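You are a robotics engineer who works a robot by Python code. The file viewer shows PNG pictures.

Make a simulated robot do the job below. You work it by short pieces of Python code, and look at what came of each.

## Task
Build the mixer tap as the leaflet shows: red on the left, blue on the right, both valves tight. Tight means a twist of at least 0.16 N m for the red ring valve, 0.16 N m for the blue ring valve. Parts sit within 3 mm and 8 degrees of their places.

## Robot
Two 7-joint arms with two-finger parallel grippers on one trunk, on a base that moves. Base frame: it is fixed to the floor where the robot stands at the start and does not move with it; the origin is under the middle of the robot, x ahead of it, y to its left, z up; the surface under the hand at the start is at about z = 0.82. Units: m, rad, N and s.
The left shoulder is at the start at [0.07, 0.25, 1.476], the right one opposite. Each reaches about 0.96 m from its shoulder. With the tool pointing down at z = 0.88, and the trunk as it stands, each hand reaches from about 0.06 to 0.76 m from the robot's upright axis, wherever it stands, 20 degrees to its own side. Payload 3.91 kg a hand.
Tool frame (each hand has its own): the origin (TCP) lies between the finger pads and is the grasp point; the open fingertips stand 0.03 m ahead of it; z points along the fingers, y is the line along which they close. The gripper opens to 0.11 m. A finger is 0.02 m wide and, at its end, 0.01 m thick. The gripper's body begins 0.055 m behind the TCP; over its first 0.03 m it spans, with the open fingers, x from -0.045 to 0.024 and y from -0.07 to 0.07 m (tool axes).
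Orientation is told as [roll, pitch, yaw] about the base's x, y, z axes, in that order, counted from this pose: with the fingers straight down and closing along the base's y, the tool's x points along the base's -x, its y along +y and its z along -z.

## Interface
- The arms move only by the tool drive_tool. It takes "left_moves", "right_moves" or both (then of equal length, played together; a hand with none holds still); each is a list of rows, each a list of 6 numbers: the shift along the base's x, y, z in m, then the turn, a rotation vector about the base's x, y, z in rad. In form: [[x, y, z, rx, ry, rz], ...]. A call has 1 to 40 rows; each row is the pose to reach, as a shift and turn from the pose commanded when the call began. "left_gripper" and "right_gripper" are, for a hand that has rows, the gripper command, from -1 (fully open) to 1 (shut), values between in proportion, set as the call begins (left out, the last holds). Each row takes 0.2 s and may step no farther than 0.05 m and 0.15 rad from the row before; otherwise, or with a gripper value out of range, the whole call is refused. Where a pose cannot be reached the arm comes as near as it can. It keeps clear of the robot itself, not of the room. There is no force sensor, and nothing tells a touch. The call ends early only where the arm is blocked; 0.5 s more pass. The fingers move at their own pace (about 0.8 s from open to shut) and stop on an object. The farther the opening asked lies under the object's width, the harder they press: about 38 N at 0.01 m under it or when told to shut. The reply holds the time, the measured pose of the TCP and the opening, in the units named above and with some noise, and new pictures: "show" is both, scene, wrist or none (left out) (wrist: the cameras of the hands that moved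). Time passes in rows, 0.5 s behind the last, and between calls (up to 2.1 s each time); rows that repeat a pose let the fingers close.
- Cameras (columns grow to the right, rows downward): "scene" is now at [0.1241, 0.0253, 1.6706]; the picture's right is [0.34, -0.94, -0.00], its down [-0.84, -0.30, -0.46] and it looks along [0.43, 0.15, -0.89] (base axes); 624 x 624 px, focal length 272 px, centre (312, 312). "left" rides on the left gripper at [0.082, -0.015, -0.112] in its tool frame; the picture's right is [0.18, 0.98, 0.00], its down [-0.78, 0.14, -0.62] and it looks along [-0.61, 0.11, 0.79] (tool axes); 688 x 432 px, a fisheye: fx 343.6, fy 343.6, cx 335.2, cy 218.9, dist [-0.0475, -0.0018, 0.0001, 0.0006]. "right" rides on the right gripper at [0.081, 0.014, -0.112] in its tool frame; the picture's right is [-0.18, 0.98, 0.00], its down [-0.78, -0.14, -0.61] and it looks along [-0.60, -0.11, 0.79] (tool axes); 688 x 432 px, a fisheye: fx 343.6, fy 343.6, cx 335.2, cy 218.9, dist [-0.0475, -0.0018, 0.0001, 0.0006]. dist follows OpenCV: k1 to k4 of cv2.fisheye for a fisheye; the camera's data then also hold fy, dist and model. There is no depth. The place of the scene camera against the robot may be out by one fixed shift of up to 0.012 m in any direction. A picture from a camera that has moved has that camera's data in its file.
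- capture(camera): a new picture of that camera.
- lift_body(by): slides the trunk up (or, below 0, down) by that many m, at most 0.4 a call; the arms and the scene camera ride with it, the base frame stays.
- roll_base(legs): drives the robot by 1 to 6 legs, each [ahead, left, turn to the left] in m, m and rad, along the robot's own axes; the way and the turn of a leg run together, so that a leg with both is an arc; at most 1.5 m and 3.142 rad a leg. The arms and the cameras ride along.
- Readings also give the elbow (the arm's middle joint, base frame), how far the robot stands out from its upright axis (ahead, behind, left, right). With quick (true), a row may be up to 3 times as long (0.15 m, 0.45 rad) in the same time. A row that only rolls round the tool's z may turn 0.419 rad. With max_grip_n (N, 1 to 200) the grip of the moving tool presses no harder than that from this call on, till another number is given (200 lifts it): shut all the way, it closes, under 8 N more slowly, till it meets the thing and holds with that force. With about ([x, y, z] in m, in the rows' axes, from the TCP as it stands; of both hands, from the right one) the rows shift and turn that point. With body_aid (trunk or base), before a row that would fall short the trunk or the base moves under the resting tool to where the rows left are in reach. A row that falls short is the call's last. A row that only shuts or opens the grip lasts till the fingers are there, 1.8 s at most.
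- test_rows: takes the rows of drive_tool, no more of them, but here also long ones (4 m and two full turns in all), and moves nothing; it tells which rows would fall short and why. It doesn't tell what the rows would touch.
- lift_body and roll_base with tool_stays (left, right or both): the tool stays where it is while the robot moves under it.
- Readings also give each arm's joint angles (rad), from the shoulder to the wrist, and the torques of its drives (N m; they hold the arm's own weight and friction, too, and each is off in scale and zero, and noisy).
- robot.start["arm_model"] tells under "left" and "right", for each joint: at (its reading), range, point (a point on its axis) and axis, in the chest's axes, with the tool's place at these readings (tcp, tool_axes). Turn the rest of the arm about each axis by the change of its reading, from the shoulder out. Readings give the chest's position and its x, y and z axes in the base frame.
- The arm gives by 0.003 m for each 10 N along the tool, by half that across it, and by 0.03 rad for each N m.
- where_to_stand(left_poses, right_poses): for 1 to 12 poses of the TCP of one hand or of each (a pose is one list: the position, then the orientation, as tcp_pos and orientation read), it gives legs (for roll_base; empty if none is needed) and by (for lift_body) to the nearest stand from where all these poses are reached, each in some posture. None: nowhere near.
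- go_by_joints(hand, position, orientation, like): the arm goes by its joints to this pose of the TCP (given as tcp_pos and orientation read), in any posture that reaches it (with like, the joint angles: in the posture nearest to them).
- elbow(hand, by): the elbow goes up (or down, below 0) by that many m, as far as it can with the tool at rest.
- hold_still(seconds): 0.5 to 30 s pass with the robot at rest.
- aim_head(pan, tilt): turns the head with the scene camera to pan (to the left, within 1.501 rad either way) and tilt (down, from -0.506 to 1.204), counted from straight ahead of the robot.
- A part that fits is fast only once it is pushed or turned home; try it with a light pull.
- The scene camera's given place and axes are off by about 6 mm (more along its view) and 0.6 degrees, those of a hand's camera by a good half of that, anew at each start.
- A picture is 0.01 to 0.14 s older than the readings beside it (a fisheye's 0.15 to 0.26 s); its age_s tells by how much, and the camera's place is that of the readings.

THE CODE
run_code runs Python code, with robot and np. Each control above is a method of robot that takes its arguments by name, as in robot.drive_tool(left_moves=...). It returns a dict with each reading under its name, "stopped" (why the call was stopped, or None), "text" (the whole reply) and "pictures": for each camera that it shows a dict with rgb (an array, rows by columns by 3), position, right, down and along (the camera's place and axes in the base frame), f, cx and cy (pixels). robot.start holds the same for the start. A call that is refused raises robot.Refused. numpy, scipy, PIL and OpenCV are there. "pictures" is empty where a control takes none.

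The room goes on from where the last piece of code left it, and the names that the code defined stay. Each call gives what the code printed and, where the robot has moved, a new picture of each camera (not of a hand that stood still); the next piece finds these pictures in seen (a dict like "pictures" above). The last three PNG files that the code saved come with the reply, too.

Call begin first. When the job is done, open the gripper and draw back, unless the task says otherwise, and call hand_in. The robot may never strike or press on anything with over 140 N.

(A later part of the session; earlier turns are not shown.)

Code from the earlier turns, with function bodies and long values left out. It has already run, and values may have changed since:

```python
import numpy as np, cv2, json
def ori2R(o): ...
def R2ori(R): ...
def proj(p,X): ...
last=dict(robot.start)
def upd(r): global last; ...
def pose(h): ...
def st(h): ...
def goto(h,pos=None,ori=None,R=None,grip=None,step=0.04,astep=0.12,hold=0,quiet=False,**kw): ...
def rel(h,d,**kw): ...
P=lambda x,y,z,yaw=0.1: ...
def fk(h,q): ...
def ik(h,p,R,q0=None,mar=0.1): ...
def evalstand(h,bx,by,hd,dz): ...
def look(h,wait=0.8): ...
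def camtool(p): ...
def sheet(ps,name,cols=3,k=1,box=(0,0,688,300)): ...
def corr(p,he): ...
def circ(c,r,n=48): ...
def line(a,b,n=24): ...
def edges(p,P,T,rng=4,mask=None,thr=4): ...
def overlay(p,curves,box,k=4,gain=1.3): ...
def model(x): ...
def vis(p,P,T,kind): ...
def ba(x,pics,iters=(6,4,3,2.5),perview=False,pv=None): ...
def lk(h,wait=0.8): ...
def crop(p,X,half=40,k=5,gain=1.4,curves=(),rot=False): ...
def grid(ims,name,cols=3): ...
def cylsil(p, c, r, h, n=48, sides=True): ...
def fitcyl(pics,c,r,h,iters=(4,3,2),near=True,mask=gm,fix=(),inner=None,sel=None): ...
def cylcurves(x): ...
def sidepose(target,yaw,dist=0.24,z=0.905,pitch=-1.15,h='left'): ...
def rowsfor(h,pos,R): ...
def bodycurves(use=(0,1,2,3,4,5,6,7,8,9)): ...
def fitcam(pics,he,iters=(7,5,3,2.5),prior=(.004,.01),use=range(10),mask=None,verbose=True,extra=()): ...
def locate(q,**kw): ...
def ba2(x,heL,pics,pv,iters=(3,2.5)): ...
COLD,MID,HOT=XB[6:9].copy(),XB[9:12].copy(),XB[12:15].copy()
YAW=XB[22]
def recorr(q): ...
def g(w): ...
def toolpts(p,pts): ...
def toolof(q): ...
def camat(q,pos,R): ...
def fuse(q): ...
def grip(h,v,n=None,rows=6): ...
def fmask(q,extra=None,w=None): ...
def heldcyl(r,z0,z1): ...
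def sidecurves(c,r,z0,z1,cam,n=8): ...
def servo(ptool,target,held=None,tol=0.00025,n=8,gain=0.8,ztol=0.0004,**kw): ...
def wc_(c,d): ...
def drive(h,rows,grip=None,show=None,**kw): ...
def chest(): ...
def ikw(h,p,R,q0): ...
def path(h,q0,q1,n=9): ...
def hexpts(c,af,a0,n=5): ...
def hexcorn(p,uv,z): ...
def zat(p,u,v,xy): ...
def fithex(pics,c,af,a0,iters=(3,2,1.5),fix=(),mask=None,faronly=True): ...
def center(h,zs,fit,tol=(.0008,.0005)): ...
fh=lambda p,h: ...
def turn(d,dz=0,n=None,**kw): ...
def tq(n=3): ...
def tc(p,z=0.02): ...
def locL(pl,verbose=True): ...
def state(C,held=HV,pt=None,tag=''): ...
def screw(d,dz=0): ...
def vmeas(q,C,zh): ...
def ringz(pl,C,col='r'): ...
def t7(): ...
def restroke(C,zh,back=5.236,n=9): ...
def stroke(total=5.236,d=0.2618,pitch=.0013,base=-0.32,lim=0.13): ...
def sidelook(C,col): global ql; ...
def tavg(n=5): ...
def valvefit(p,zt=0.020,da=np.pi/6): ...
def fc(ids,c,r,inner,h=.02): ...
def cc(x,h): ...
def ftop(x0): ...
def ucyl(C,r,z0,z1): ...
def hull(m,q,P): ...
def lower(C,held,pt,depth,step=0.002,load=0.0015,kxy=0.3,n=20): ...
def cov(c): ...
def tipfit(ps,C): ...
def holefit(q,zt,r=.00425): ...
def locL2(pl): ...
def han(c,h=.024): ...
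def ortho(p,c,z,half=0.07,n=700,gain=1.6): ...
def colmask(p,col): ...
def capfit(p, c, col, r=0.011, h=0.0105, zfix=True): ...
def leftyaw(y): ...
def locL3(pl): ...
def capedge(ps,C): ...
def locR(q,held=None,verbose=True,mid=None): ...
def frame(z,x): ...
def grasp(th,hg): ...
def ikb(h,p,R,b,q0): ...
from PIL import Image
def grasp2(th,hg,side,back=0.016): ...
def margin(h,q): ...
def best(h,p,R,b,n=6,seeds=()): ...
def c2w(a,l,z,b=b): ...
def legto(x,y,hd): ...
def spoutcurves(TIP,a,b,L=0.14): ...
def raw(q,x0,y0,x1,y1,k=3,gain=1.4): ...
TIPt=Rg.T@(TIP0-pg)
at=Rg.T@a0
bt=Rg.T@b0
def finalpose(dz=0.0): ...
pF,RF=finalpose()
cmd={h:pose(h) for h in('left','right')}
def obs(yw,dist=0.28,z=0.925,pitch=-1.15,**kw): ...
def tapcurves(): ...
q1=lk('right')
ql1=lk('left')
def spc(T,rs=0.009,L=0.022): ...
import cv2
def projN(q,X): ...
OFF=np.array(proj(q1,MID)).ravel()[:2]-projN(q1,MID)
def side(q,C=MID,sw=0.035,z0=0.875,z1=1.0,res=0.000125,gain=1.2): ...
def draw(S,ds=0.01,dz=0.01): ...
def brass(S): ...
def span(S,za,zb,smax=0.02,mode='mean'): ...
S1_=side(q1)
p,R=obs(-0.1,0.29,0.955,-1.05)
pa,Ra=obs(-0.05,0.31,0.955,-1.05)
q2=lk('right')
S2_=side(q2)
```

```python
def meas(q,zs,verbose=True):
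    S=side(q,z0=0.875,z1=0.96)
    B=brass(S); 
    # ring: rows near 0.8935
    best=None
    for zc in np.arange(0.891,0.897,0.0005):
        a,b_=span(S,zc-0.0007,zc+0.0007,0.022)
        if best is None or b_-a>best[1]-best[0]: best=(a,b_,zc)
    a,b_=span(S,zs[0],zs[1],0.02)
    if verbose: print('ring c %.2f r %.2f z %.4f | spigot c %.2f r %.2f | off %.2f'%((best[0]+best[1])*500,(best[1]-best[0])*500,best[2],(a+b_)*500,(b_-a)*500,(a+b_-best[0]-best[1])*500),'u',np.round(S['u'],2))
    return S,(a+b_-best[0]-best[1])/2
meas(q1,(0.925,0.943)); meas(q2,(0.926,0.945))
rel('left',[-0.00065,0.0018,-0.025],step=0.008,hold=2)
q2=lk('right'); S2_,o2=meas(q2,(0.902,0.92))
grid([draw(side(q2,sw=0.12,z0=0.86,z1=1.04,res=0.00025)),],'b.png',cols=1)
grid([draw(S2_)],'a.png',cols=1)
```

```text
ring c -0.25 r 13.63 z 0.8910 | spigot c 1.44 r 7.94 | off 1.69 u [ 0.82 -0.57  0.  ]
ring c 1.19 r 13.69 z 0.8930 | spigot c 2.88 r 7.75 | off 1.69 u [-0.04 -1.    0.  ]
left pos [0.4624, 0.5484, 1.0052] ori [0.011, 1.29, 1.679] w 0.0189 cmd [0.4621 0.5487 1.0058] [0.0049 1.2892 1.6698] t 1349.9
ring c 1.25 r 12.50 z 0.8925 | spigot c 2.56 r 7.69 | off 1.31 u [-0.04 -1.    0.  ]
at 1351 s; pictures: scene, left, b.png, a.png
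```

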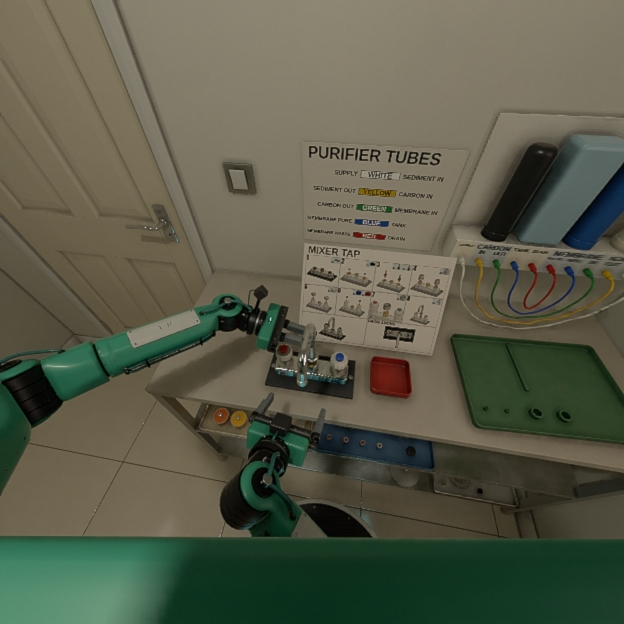

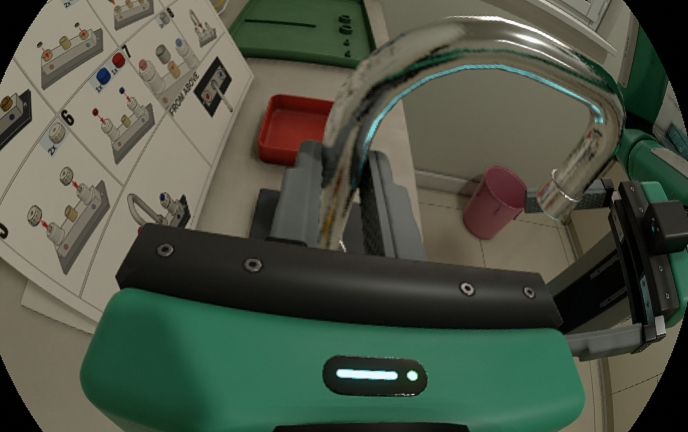

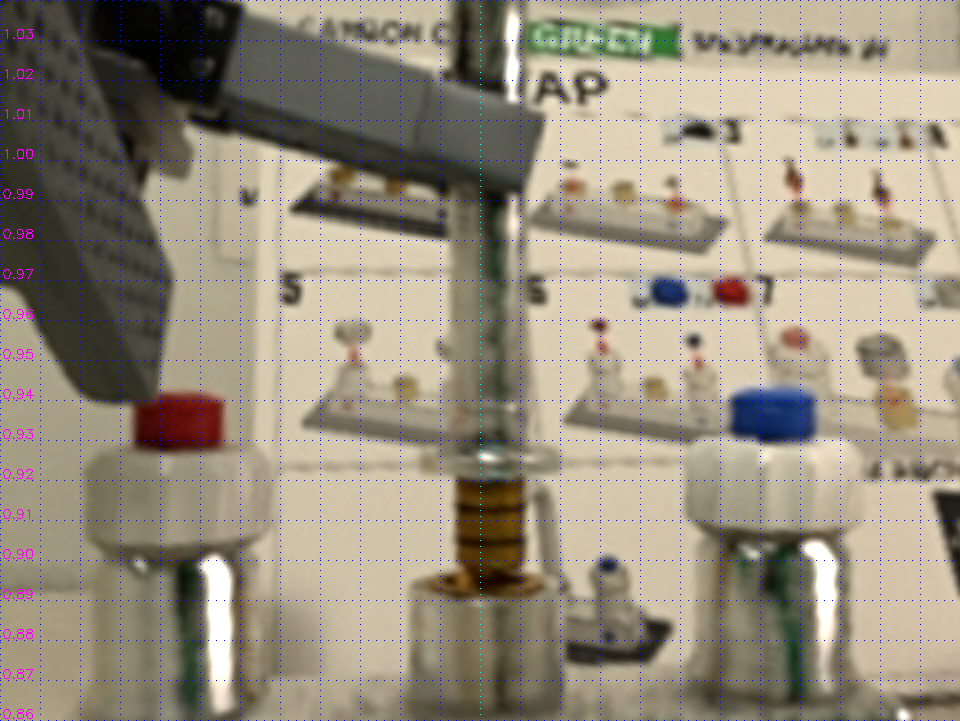

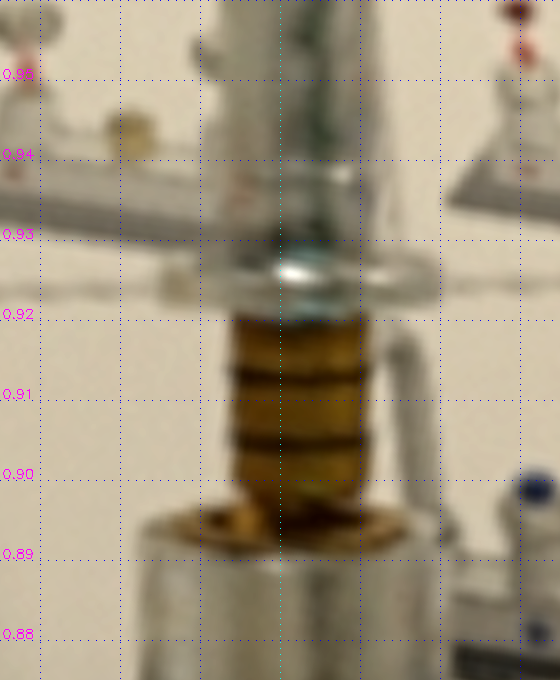

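```python
rel('left',[0,0.0013,0.001],step=0.008,hold=3)
q2=lk('right'); S2_,o2=meas(q2,(0.903,0.92))
pa,Ra=obs(0.45,0.31,0.955,-1.05); goto('right',pa,R=Ra,step=0.03,quiet=True)
pa,Ra=obs(0.95,0.31,0.955,-1.05); goto('right',pa,R=Ra,step=0.03,quiet=True)
pa,Ra=obs(1.0,0.27,0.955,-1.05); goto('right',pa,R=Ra,step=0.03)
q1=lk('right'); S1_,o1=meas(q1,(0.903,0.92))
print(np.linalg.solve(np.array([S1_['u'][:2],S2_['u'][:2]]),[o1,o2])*1000)
grid([draw(S1_),draw(S2_)],'a.png',cols=2); st('left')
```

```text
left pos [0.4625, 0.5512, 1.0077] ori [0.015, 1.29, 1.68] w 0.0189 cmd [0.4621 0.55   1.0068] [0.0049 1.2892 1.6698] t 1351.5
ring c 1.44 r 13.06 z 0.8930 | spigot c 1.19 r 7.69 | off -0.25 u [-0.04 -1.    0.  ]
right pos [0.4044, 0.4108, 0.9684] ori [0.002, -1.05, 1.0] w 0.1098 cmd [0.4043 0.4107 0.9695] [ 0.   -1.05  1.  ] t 1356.2
ring c -0.31 r 13.81 z 0.8930 | spigot c -0.44 r 8.06 | off -0.13 u [ 0.84 -0.54  0.  ]
[0.0111 0.2498]
left pos [0.4629, 0.5492, 1.0067] ori [0.013, 1.288, 1.682] w 0.0189 cmd [0.4621 0.55   1.0068] [0.0049 1.2892 1.6698] t 1357.0
at 1357 s; pictures: scene, right, a.png
```

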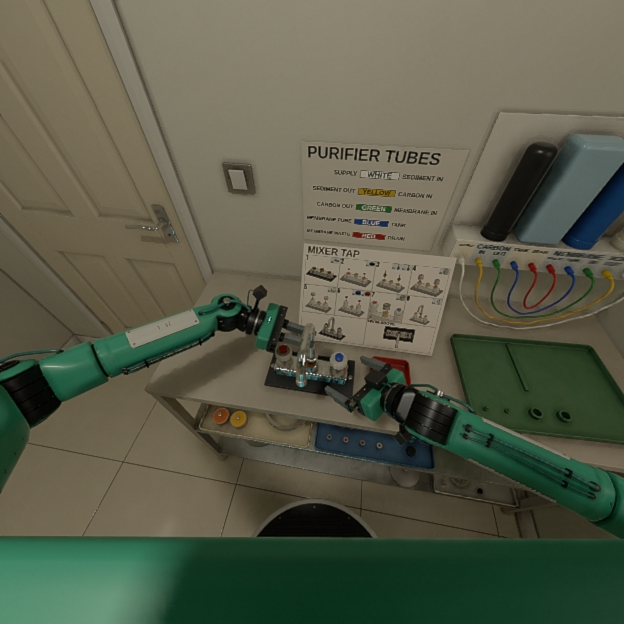

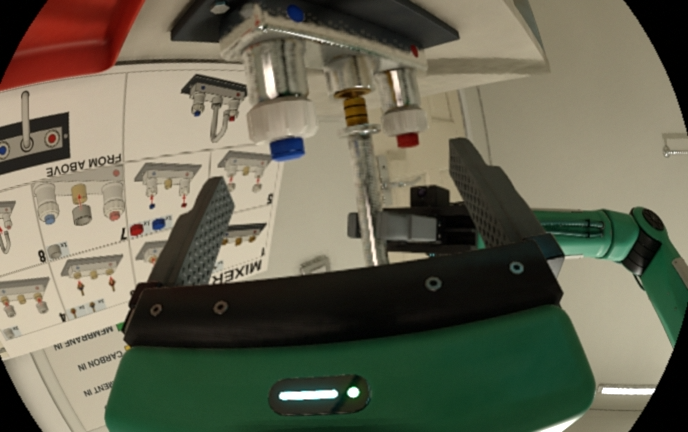

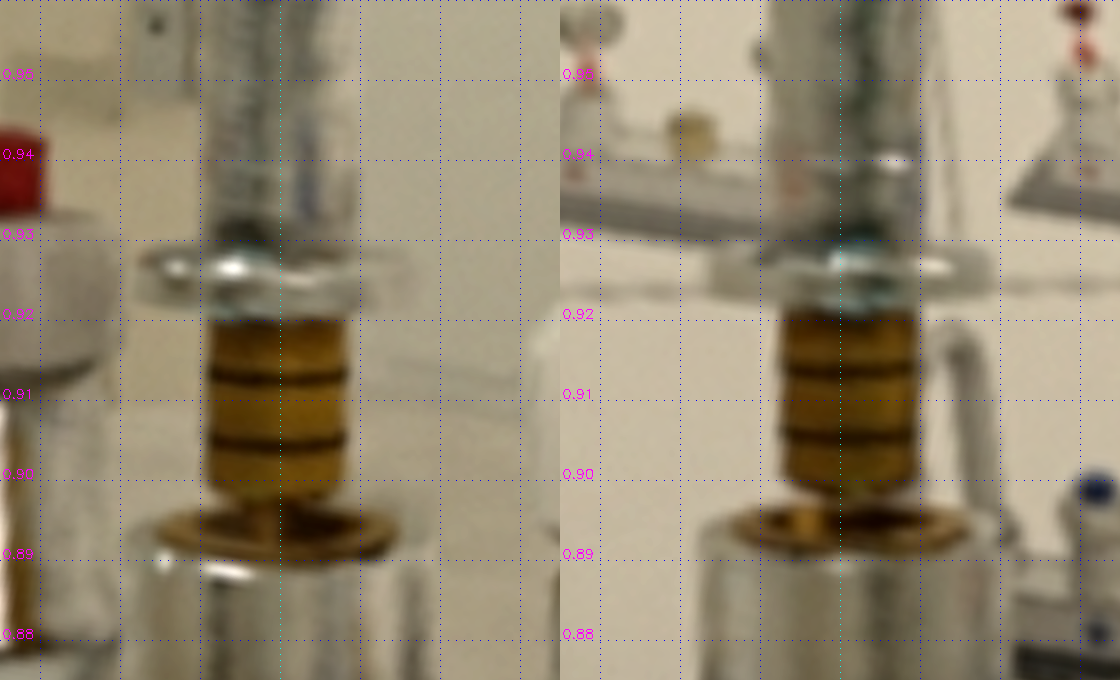

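```python
def avgpose(h,n=4):
    P=[];Tq=[]
    for i in range(n):
        r=robot.capture(camera=h); 
        if h+'_tcp_pos' not in r: r=robot.hold_still(seconds=0.5)
        upd(r); P.append(r[h+'_tcp_pos']); Tq.append(r[h+'_joint torques'])
    return np.mean(P,0),np.mean(Tq,0)
def rep(tag=''):
    P,Tq=avgpose('left',3); c=cmd['left'][0]
    print(tag,'cmd z %.4f'%c[2],'meas-cmd mm',np.round((P-c)*1000,1),'tq',np.round(Tq,2),'w',last['left_gripper_width'])
    return P-c
ims=[]
d0=rep('free')
for dz in (0.007,0.005,0.005):
    rel('left',[0,0,-dz],step=0.0025,hold=1,quiet=True)
    d=rep(); q=lk('right',0.5); ims.append(draw(side(q,z1=0.95)))
    if d[2]-d0[2]>0.002: print('load'); break
grid(ims,'a.png',cols=3)
```

```text
free cmd z 1.0068 meas-cmd mm [ 0.9 -0.8 -0.2] tq [23.77  3.77  8.05  6.77  1.02  0.17  0.22] w 0.0189
 cmd z 0.9998 meas-cmd mm [-0.9 -0.5 -0.3] tq [23.04  3.94  7.68  6.74  0.99  0.29  0.26] w 0.0189
 cmd z 0.9948 meas-cmd mm [ 0.2 -0.   0.3] tq [22.89  4.05  7.38  7.57  1.21  0.64  0.43] w 0.0189
 cmd z 0.9898 meas-cmd mm [-1.3 -0.4  0.8] tq [22.24  4.15  6.96  7.31  1.1   0.81  0.49] w 0.0189
at 1368 s; pictures: scene, left, a.png
```

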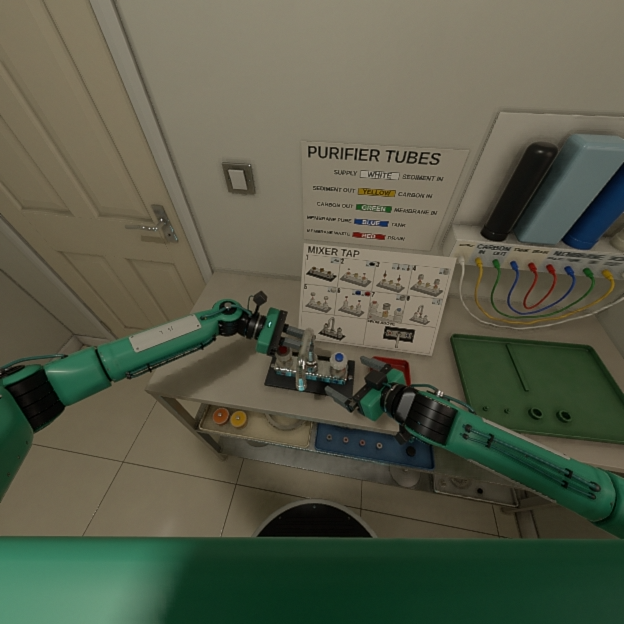

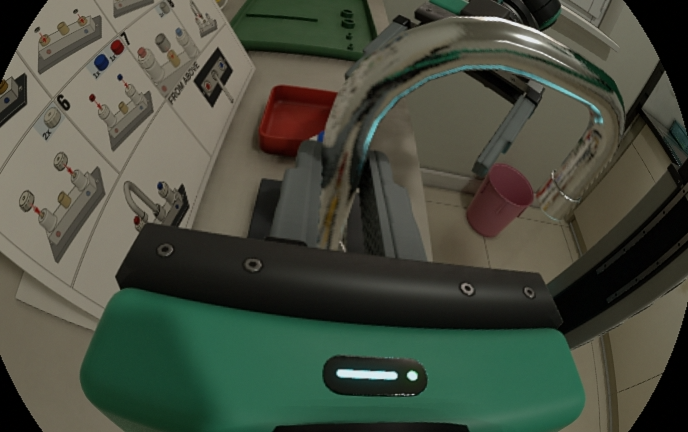

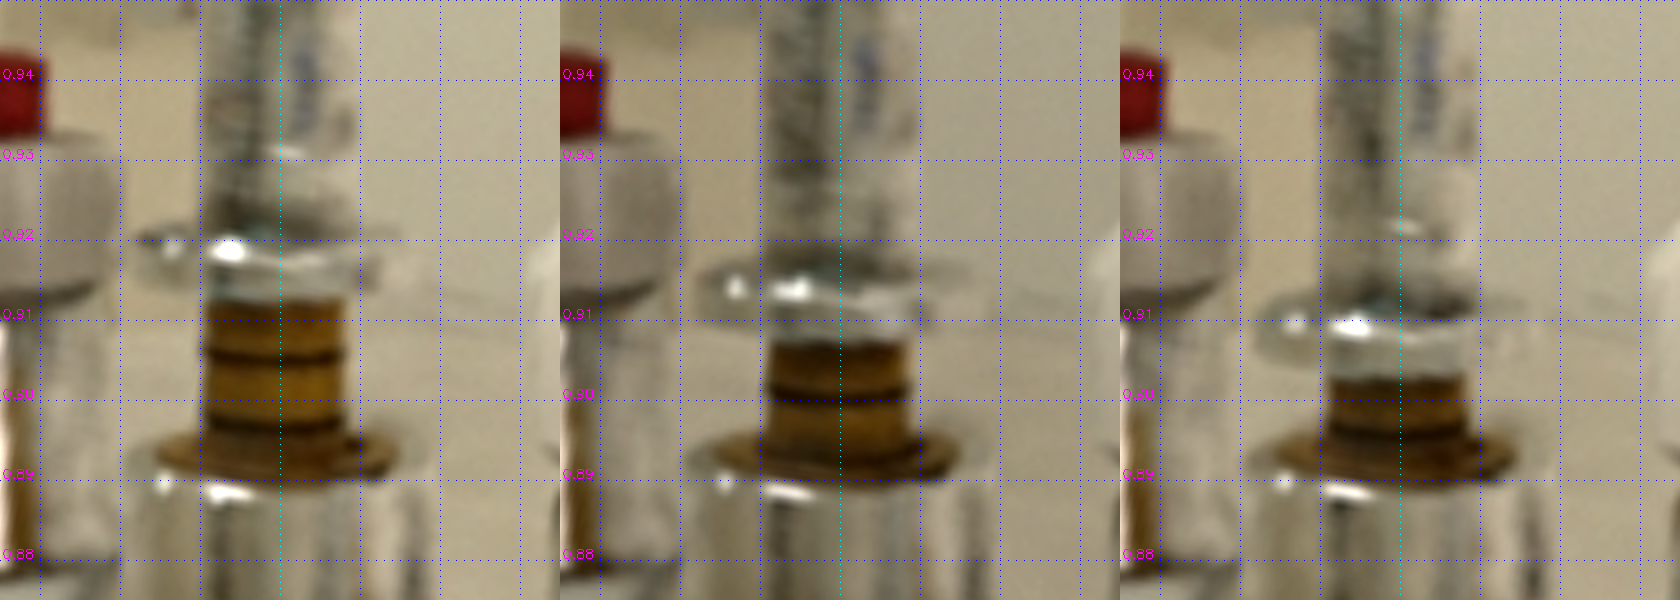

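```python
def hl(S):
    f=S['im'].astype(float).sum(2); m=(S['z'][:,None]>0.8925)&(S['z'][:,None]<0.93)&(S['s'][None,:]>-0.009)&(S['s'][None,:]<-0.003)
    f=np.where(m,f,0); w=np.clip(f-(f.max()-60),0,None); return float((w.sum(1)*S['z']).sum()/w.sum())
ims=[]
for dz in (0.003,0.003,0.003,0.003):
    rel('left',[0,0,-dz],step=0.0015,hold=1,quiet=True)
    d=rep(); q=lk('right',0.5); S=side(q,z1=0.93); ims.append(draw(S)); print('   flange highlight z %.4f'%hl(S))
    if d[2]-d0[2]>0.003: print('load'); break
grid(ims,'a.png',cols=2)
```

```text
cmd z 0.9868 meas-cmd mm [-2.1 -0.3  2.2] tq [22.    3.59  6.79  7.59  1.15  0.8   0.49] w 0.0189
   flange highlight z 0.9061
 cmd z 0.9838 meas-cmd mm [-0.1 -0.1  1.1] tq [22.83  4.45  7.37  6.8   0.97  0.52  0.35] w 0.0189
   flange highlight z 0.9027
 cmd z 0.9808 meas-cmd mm [ 0.1 -0.8  1. ] tq [22.8   4.58  7.22  6.75  0.95  0.5   0.33] w 0.0189
   flange highlight z 0.9002
 cmd z 0.9778 meas-cmd mm [-0.6 -0.3  1. ] tq [21.16  5.38  6.56  5.57  0.77  0.71  0.4 ] w 0.0189
   flange highlight z 0.8963
at 1379 s; pictures: scene, left, a.png
```

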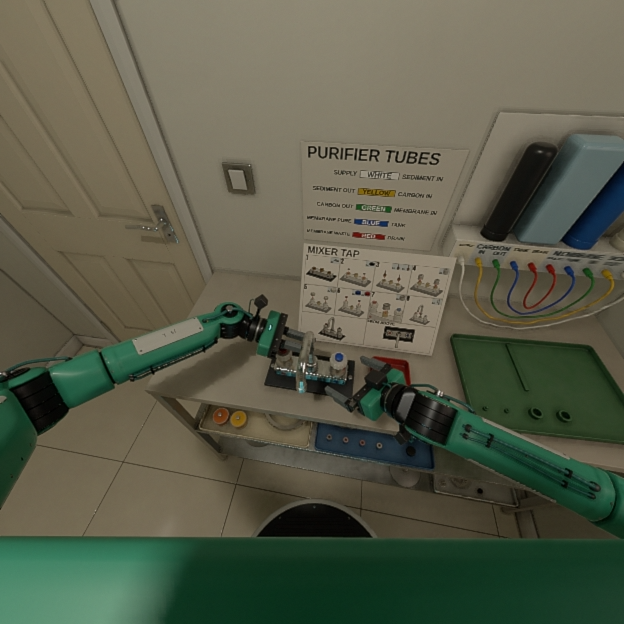

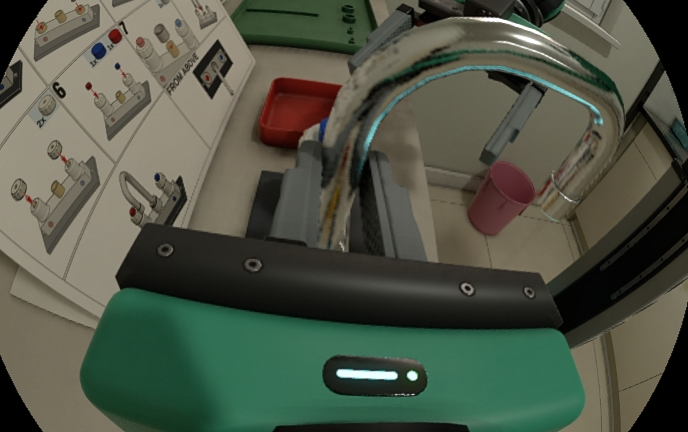

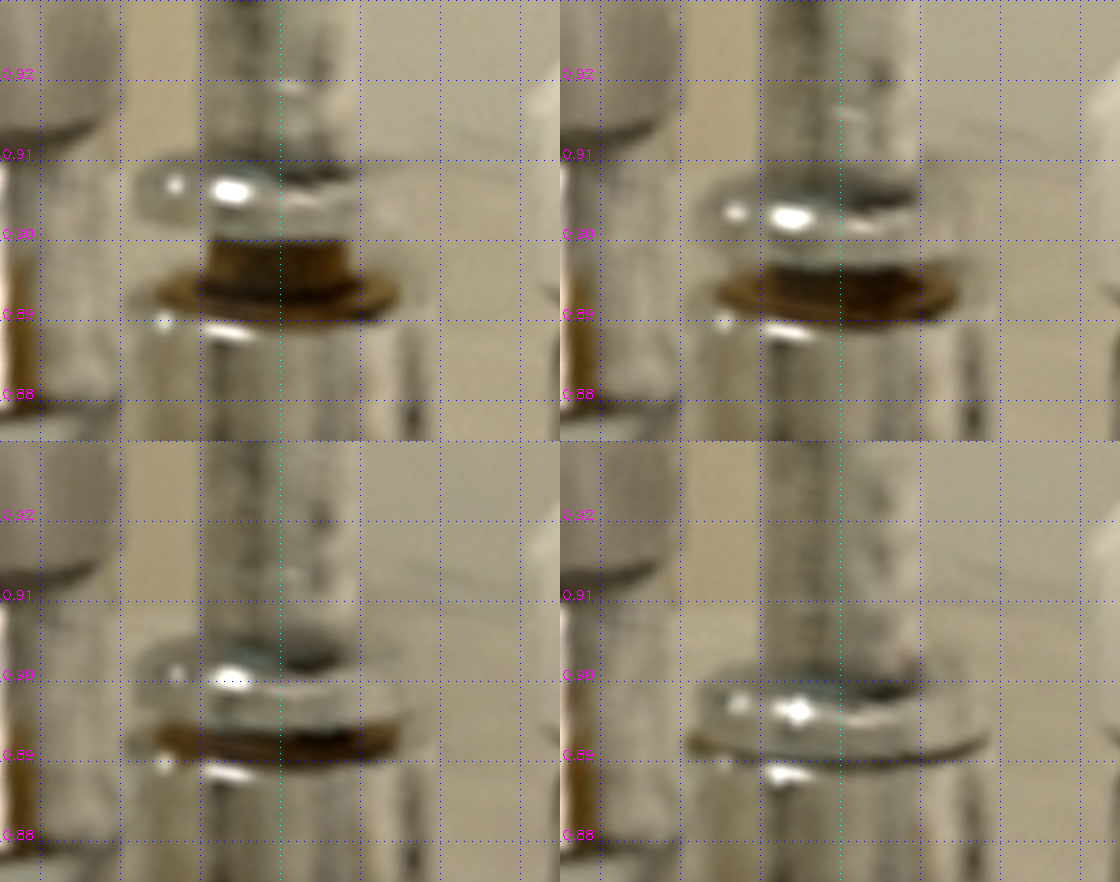

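```python
ims=[]
for dz in (0.0015,0.0015,0.0015,0.0015):
    rel('left',[0,0,-dz],step=0.0015,hold=2,quiet=True)
    d=rep(); q=lk('right',0.5); S=side(q,z1=0.93); ims.append(draw(S)); print('   flange highlight z %.4f'%hl(S), last['left_orientation'])
    if last['left_joint torques'][0]<5: print('load'); break
grid(ims,'a.png',cols=2)
```

```text
cmd z 0.9763 meas-cmd mm [-0.6 -0.2  2.5] tq [20.59  5.7   6.2   4.72  0.52  0.54  0.4 ] w 0.0189
   flange highlight z 0.8962 [-0.019, 1.289, 1.65]
 cmd z 0.9748 meas-cmd mm [-0.6 -0.2  3.8] tq [18.75  6.31  4.33  3.4  -0.24  0.26  0.49] w 0.0189
   flange highlight z 0.8962 [-0.021, 1.295, 1.649]
 cmd z 0.9733 meas-cmd mm [-0.6 -0.1  5.2] tq [16.34  6.63  2.83  1.89 -0.85  0.3   0.39] w 0.0189
   flange highlight z 0.8960 [-0.02, 1.296, 1.648]
 cmd z 0.9718 meas-cmd mm [-0.6 -0.1  6.6] tq [15.34  7.    2.04  1.12 -1.17  0.27  0.41] w 0.0189
   flange highlight z 0.8975 [-0.021, 1.302, 1.648]
at 1390 s; pictures: scene, a.png
```

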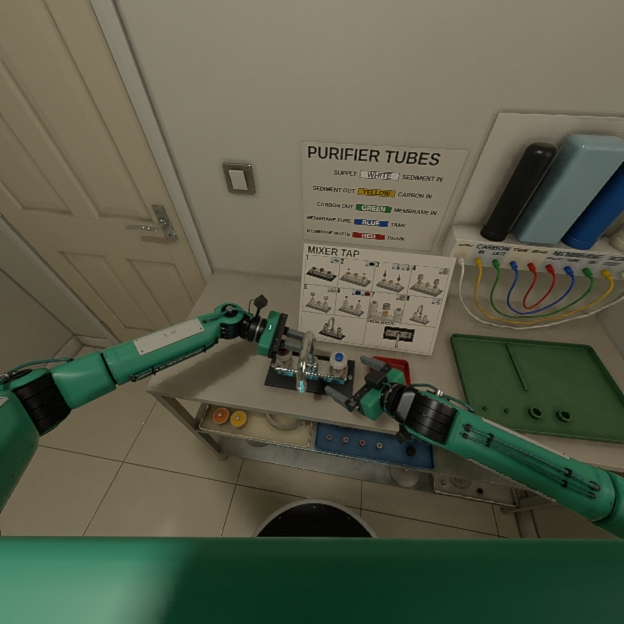

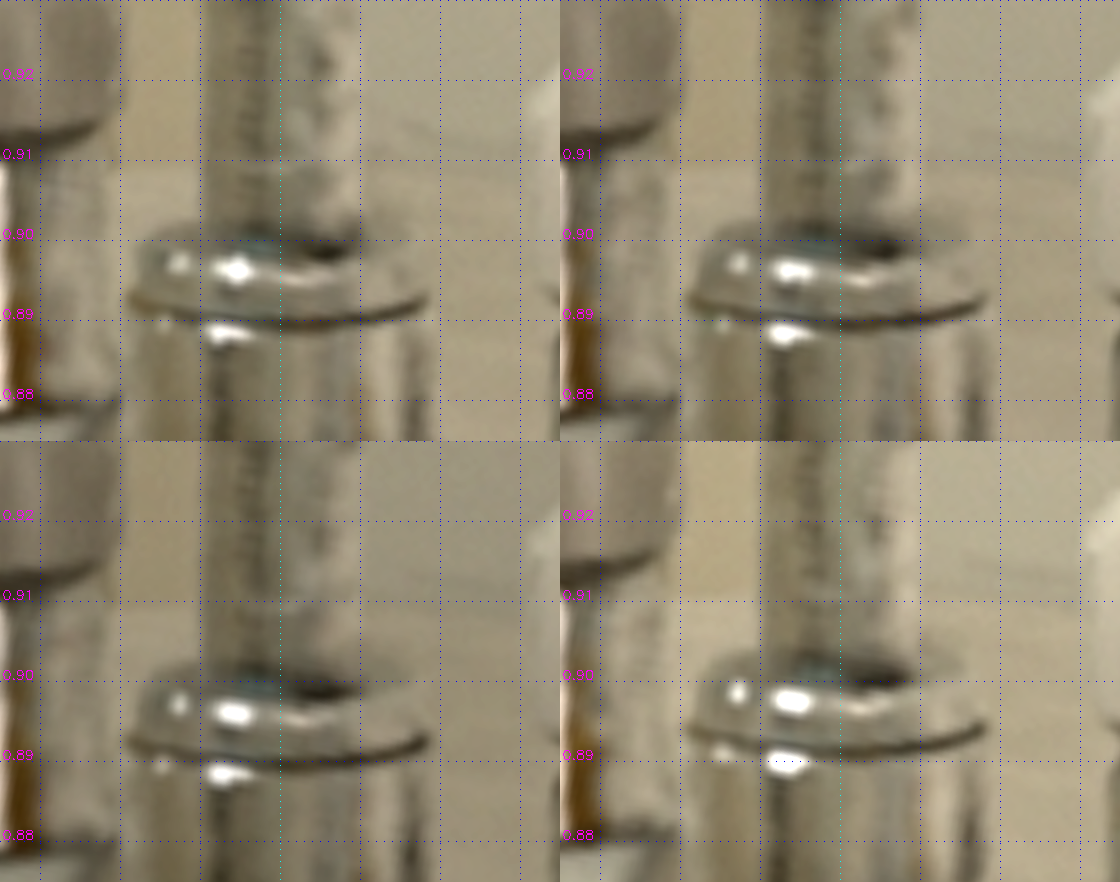

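```python
ims=[]
for dz in (0.0015,0.0015,0.0015):
    rel('left',[0,0,-dz],step=0.0015,hold=2,quiet=True)
    d=rep(); print('   ',last['left_orientation'])
    if last['left_joint torques'][0]<6: print('load'); break
q=lk('right',0.5); S=side(q,z1=0.93); ims.append(draw(S))
for z in (0.974,0.9778,0.9790,0.9800):
    c=cmd['left'][0].copy(); c[2]=z
    goto('left',c,R=cmd['left'][1],step=0.002,hold=2,quiet=True)
    d=rep(); print('    meas z %.4f'%(z+d[2]),last['left_orientation'])
    if z>0.977: q=lk('right',0.5); S=side(q,z1=0.93); ims.append(draw(S))
grid(ims,'a.png',cols=2)
```

```text
cmd z 0.9703 meas-cmd mm [-0.8 -0.1  7.8] tq [13.41  7.88  0.17 -0.17 -1.98 -0.09  0.5 ] w 0.0189
    [-0.025, 1.304, 1.645]
 cmd z 0.9688 meas-cmd mm [-1.3 -0.3  8.8] tq [12.61  7.12 -0.59 -0.67 -2.29 -0.24  0.48] w 0.0189
    [-0.025, 1.308, 1.642]
 cmd z 0.9673 meas-cmd mm [-1.3 -0.3 10.1] tq [10.53  7.87 -2.17 -2.46 -3.02 -0.45  0.43] w 0.0189
    [-0.028, 1.311, 1.639]
 cmd z 0.9740 meas-cmd mm [-1.2 -0.3  3.5] tq [18.29  5.65  3.4   3.66 -0.55  0.15  0.55] w 0.0189
    meas z 0.9775 [-0.02, 1.304, 1.646]
 cmd z 0.9778 meas-cmd mm [-1.1 -0.4  0.1] tq [23.8   3.55  8.31  6.73  1.55  0.22  0.63] w 0.019
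    meas z 0.9779 [0.001, 1.283, 1.663]
 cmd z 0.9790 meas-cmd mm [-1.1 -0.5 -0.9] tq [27.78  2.09 11.13  8.87  2.6   0.04  0.62] w 0.019
    meas z 0.9781 [0.005, 1.277, 1.668]
 cmd z 0.9800 meas-cmd mm [-1.1 -0.6 -1.8] tq [27.94  2.04 11.47  8.9   2.69  0.05  0.61] w 0.019
    meas z 0.9782 [0.003, 1.277, 1.666]
at 1408 s; pictures: scene, a.png
```

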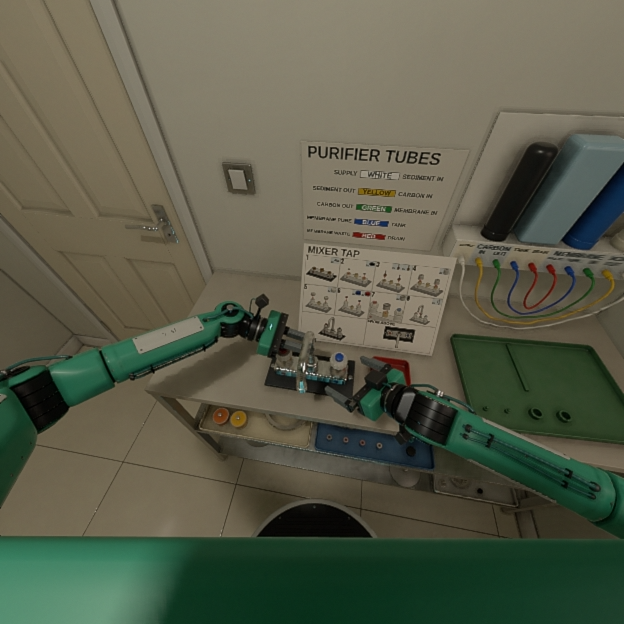

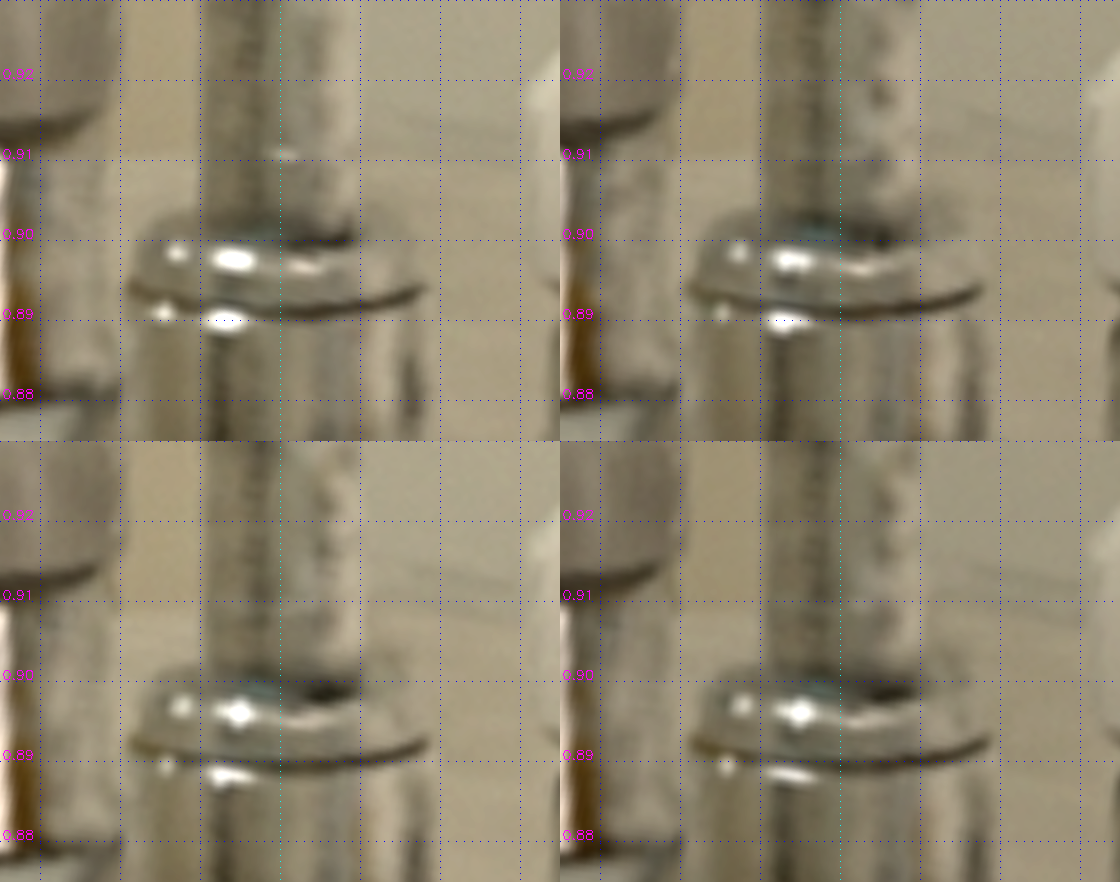

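```python
c=cmd['left'][0].copy(); c[2]=0.9773
goto('left',c,R=cmd['left'][1],step=0.002,hold=2,quiet=True); rep('neutral')
grip('left',g(0.028),None,rows=4)
grip('left',g(0.055),None,rows=4); rep('open')
zt=cmd['left'][1][:,2]
rel('left',-0.05*zt+[0,0,0.004],step=0.012)
rel('left',-0.07*zt+[0,0,0.03],step=0.025,grip=-1)
q=lk('right',0.6); S=side(q,z1=0.93)
grid([draw(S)],'a.png',cols=1)
```

```text
neutral cmd z 0.9773 meas-cmd mm [-1.1 -0.6  0.9] tq [26.99  2.88 10.31  6.72  1.88 -0.78  0.75] w 0.019
width 0.0282
width 0.0553
open cmd z 0.9773 meas-cmd mm [-0.1  0.1 -0.4] tq [22.9   4.28  7.17  6.48  0.7   0.21  0.13] w 0.0553
left pos [0.4581, 0.5974, 0.9967] ori [0.005, 1.29, 1.676] w 0.0553 cmd [0.4576 0.5979 0.9952] [0.0049 1.2892 1.6698] t 1416.0
left pos [0.4502, 0.6645, 1.0459] ori [0.015, 1.288, 1.682] w 0.1098 cmd [0.4513 0.6648 1.0446] [0.0049 1.2892 1.6698] t 1417.4
at 1418 s; pictures: scene, left, a.png
```

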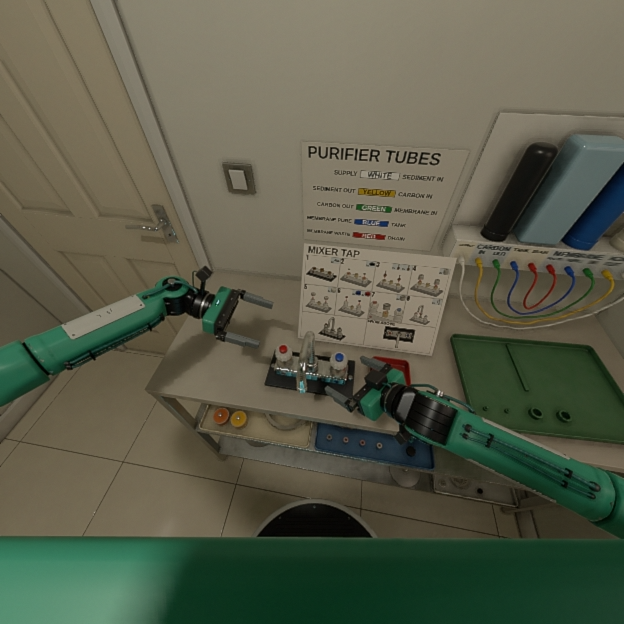

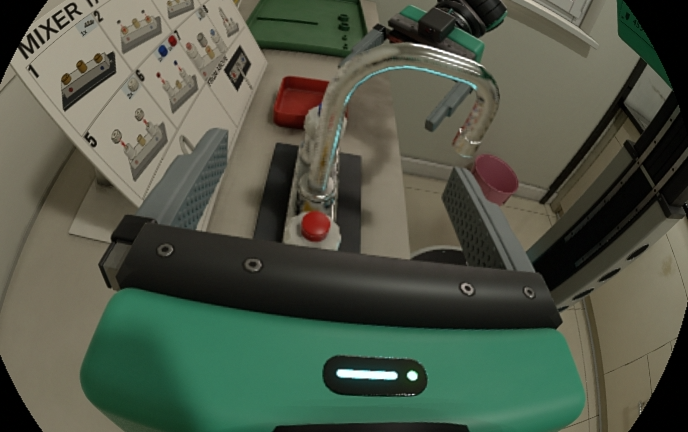

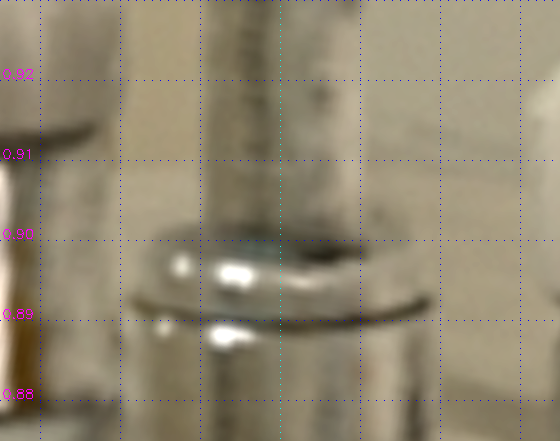

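```python
rel('left',[-0.03,0.10,0.06],step=0.03)
pa,Ra=obs(0.95,0.33,0.99,-1.05); goto('right',pa,R=Ra,step=0.02,quiet=True)
goto('right',[0.40,0.34,1.14],[0,-0.7,0.6],step=0.03,quiet=True)
r=robot.lift_body(by=0.12); upd(r); cmd={h:pose(h) for h in('left','right')}
print(last['right_joint angles'])
tp=np.array([0.42,0.515,1.18]); tR=ori2R([0,0.12,YAW])
t=robot.test_rows(right_moves=rowsfor('right',tp+[0,0,0.03],tR)); print(t['text'][:400])
```

```text
left pos [0.421, 0.7651, 1.1047] ori [0.012, 1.288, 1.68] w 0.1098 cmd [0.4213 0.7648 1.1046] [0.0049 1.2892 1.6698] t 1419.5
SHORT: ['right hand out of reach, approached as far as the arm can: row 2 (row 2: joint 4 at its end (1 is at the shoulder); short by 0.02 m and 0.07 rad)']
[0.155, 0.904, -0.855, 2.515, 0.12, -0.997, 0.719]
every row is in reach
at 1424 s; pictures: scene, right, left
```

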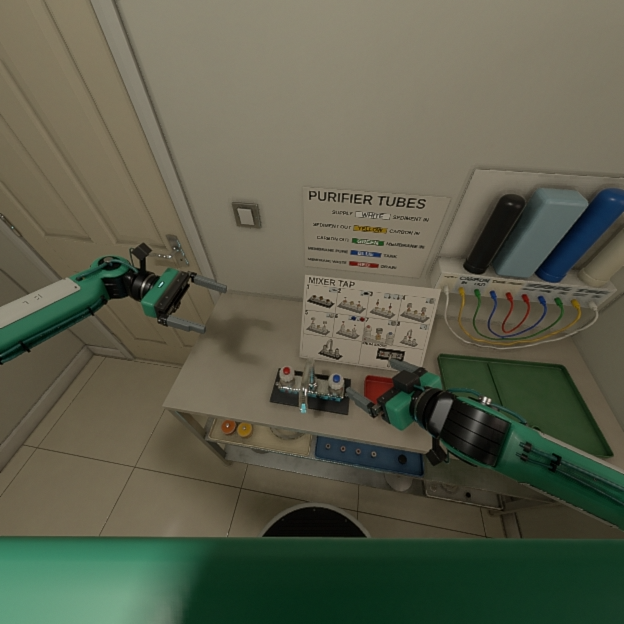

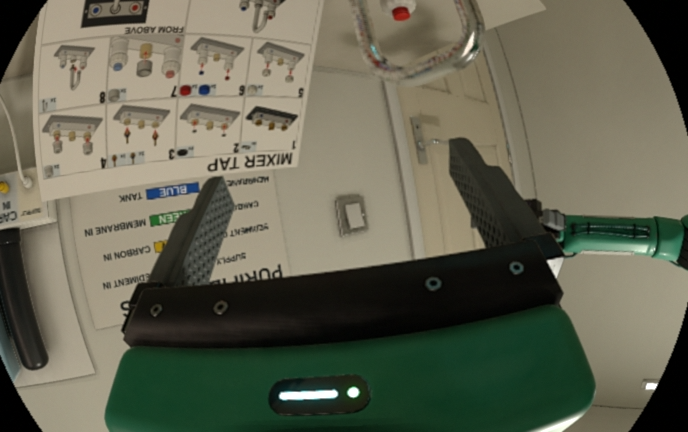

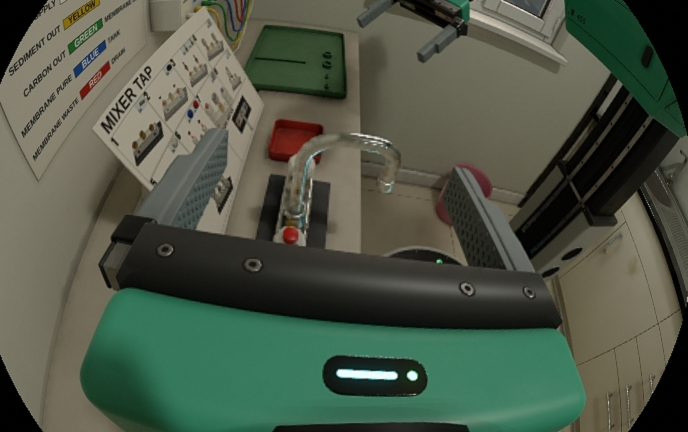

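```python
st('right')
goto('right',[0.45,0.35,1.20],[0,-0.5,0.5],step=0.025,astep=0.08)
goto('right',[0.44,0.36,1.20],R=tR,step=0.025,astep=0.08)
if abs(cmd['right'][0][2]-1.20)<0.005:
    goto('right',tp,R=tR,step=0.03)
    qt=lk('right')
    b1=-np.array([np.cos(YAW),np.sin(YAW),0])
    L=[np.array([MID[0],MID[1],1.068])+np.linspace(0.0,0.13,30)[:,None]*b1+sg*0.010*np.array([-b1[1],b1[0],0]) for sg in (1,-1)]
    grid([crop(qt,MID+0.06*b1+[0,0,0.1],half=130,k=3,gain=1.3,rot=True),crop(qt,MID+0.06*b1+[0,0,0.1],half=130,k=3,gain=1.3,curves=L+tapcurves(),rot=True)],'a.png',cols=2)
```

```text
right pos [0.3732, 0.3586, 1.1586] ori [0.023, -0.957, 0.841] w 0.1098 cmd [0.3732 0.3586 1.1586] [ 0.023 -0.957  0.841] t 1423.6
right pos [0.4517, 0.3503, 1.203] ori [-0.001, -0.502, 0.497] w 0.1098 cmd [0.45 0.35 1.2 ] [-0.  -0.5  0.5] t 1426.4
right pos [0.4396, 0.3592, 1.2006] ori [0.0, 0.121, 0.093] w 0.1098 cmd [0.44 0.36 1.2 ] [0.     0.12   0.0935] t 1429.0
right pos [0.4202, 0.5153, 1.1804] ori [-0.002, 0.119, 0.094] w 0.1098 cmd [0.42  0.515 1.18 ] [0.     0.12   0.0935] t 1430.8
at 1432 s; pictures: scene, right, a.png
```

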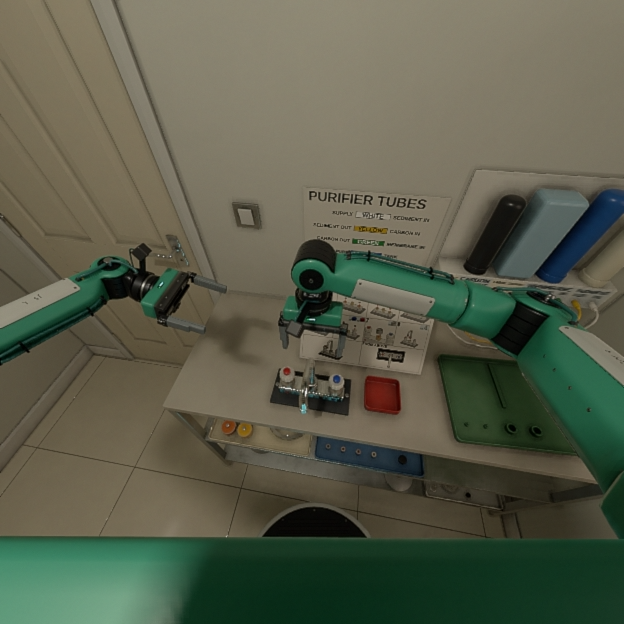

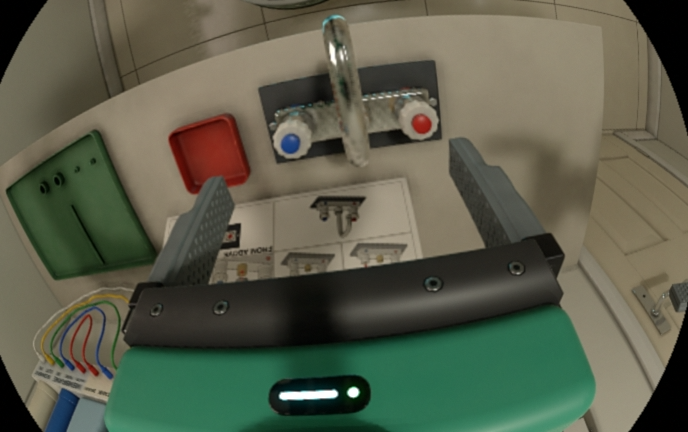

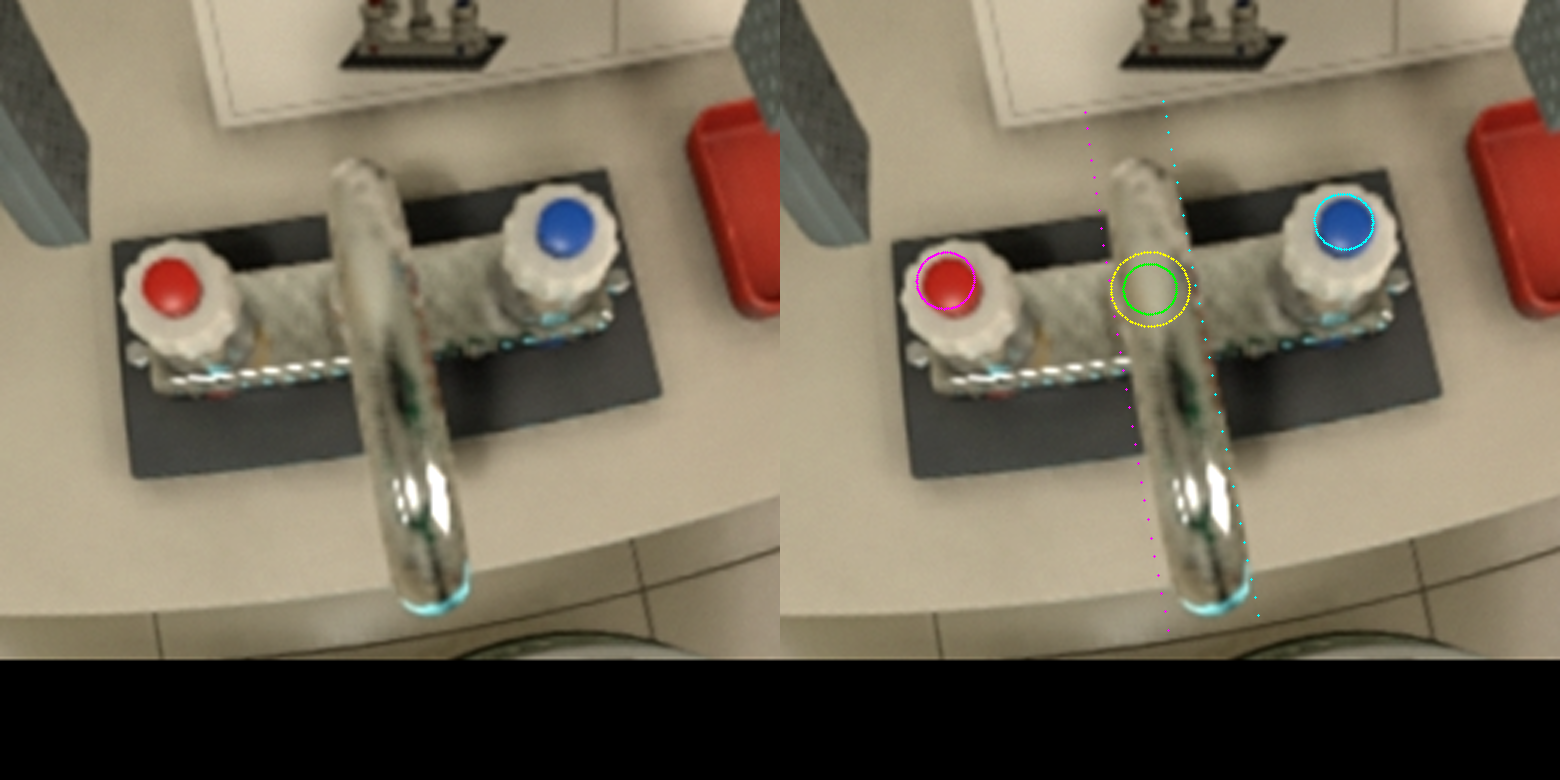

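```python
goto('right',[0.46,0.35,1.18],R=tR,step=0.03,quiet=True)
goto('right',[0.57,0.35,1.04],[0,-0.55,0.15],step=0.025,astep=0.08)
qq=lk('right')
im=np.clip(qq['rgb'].astype(float)*1.2,0,255).astype(np.uint8)[::-1,::-1]
Image.fromarray(im[170:432,120:560]).resize((1760,1048),Image.LANCZOS).save('a.png')
```

```text
right pos [0.5696, 0.3488, 1.0419] ori [-0.003, -0.553, 0.148] w 0.1098 cmd [0.57 0.35 1.04] [ 0.   -0.55  0.15] t 1436.3
at 1437 s; pictures: scene, right, a.png
```

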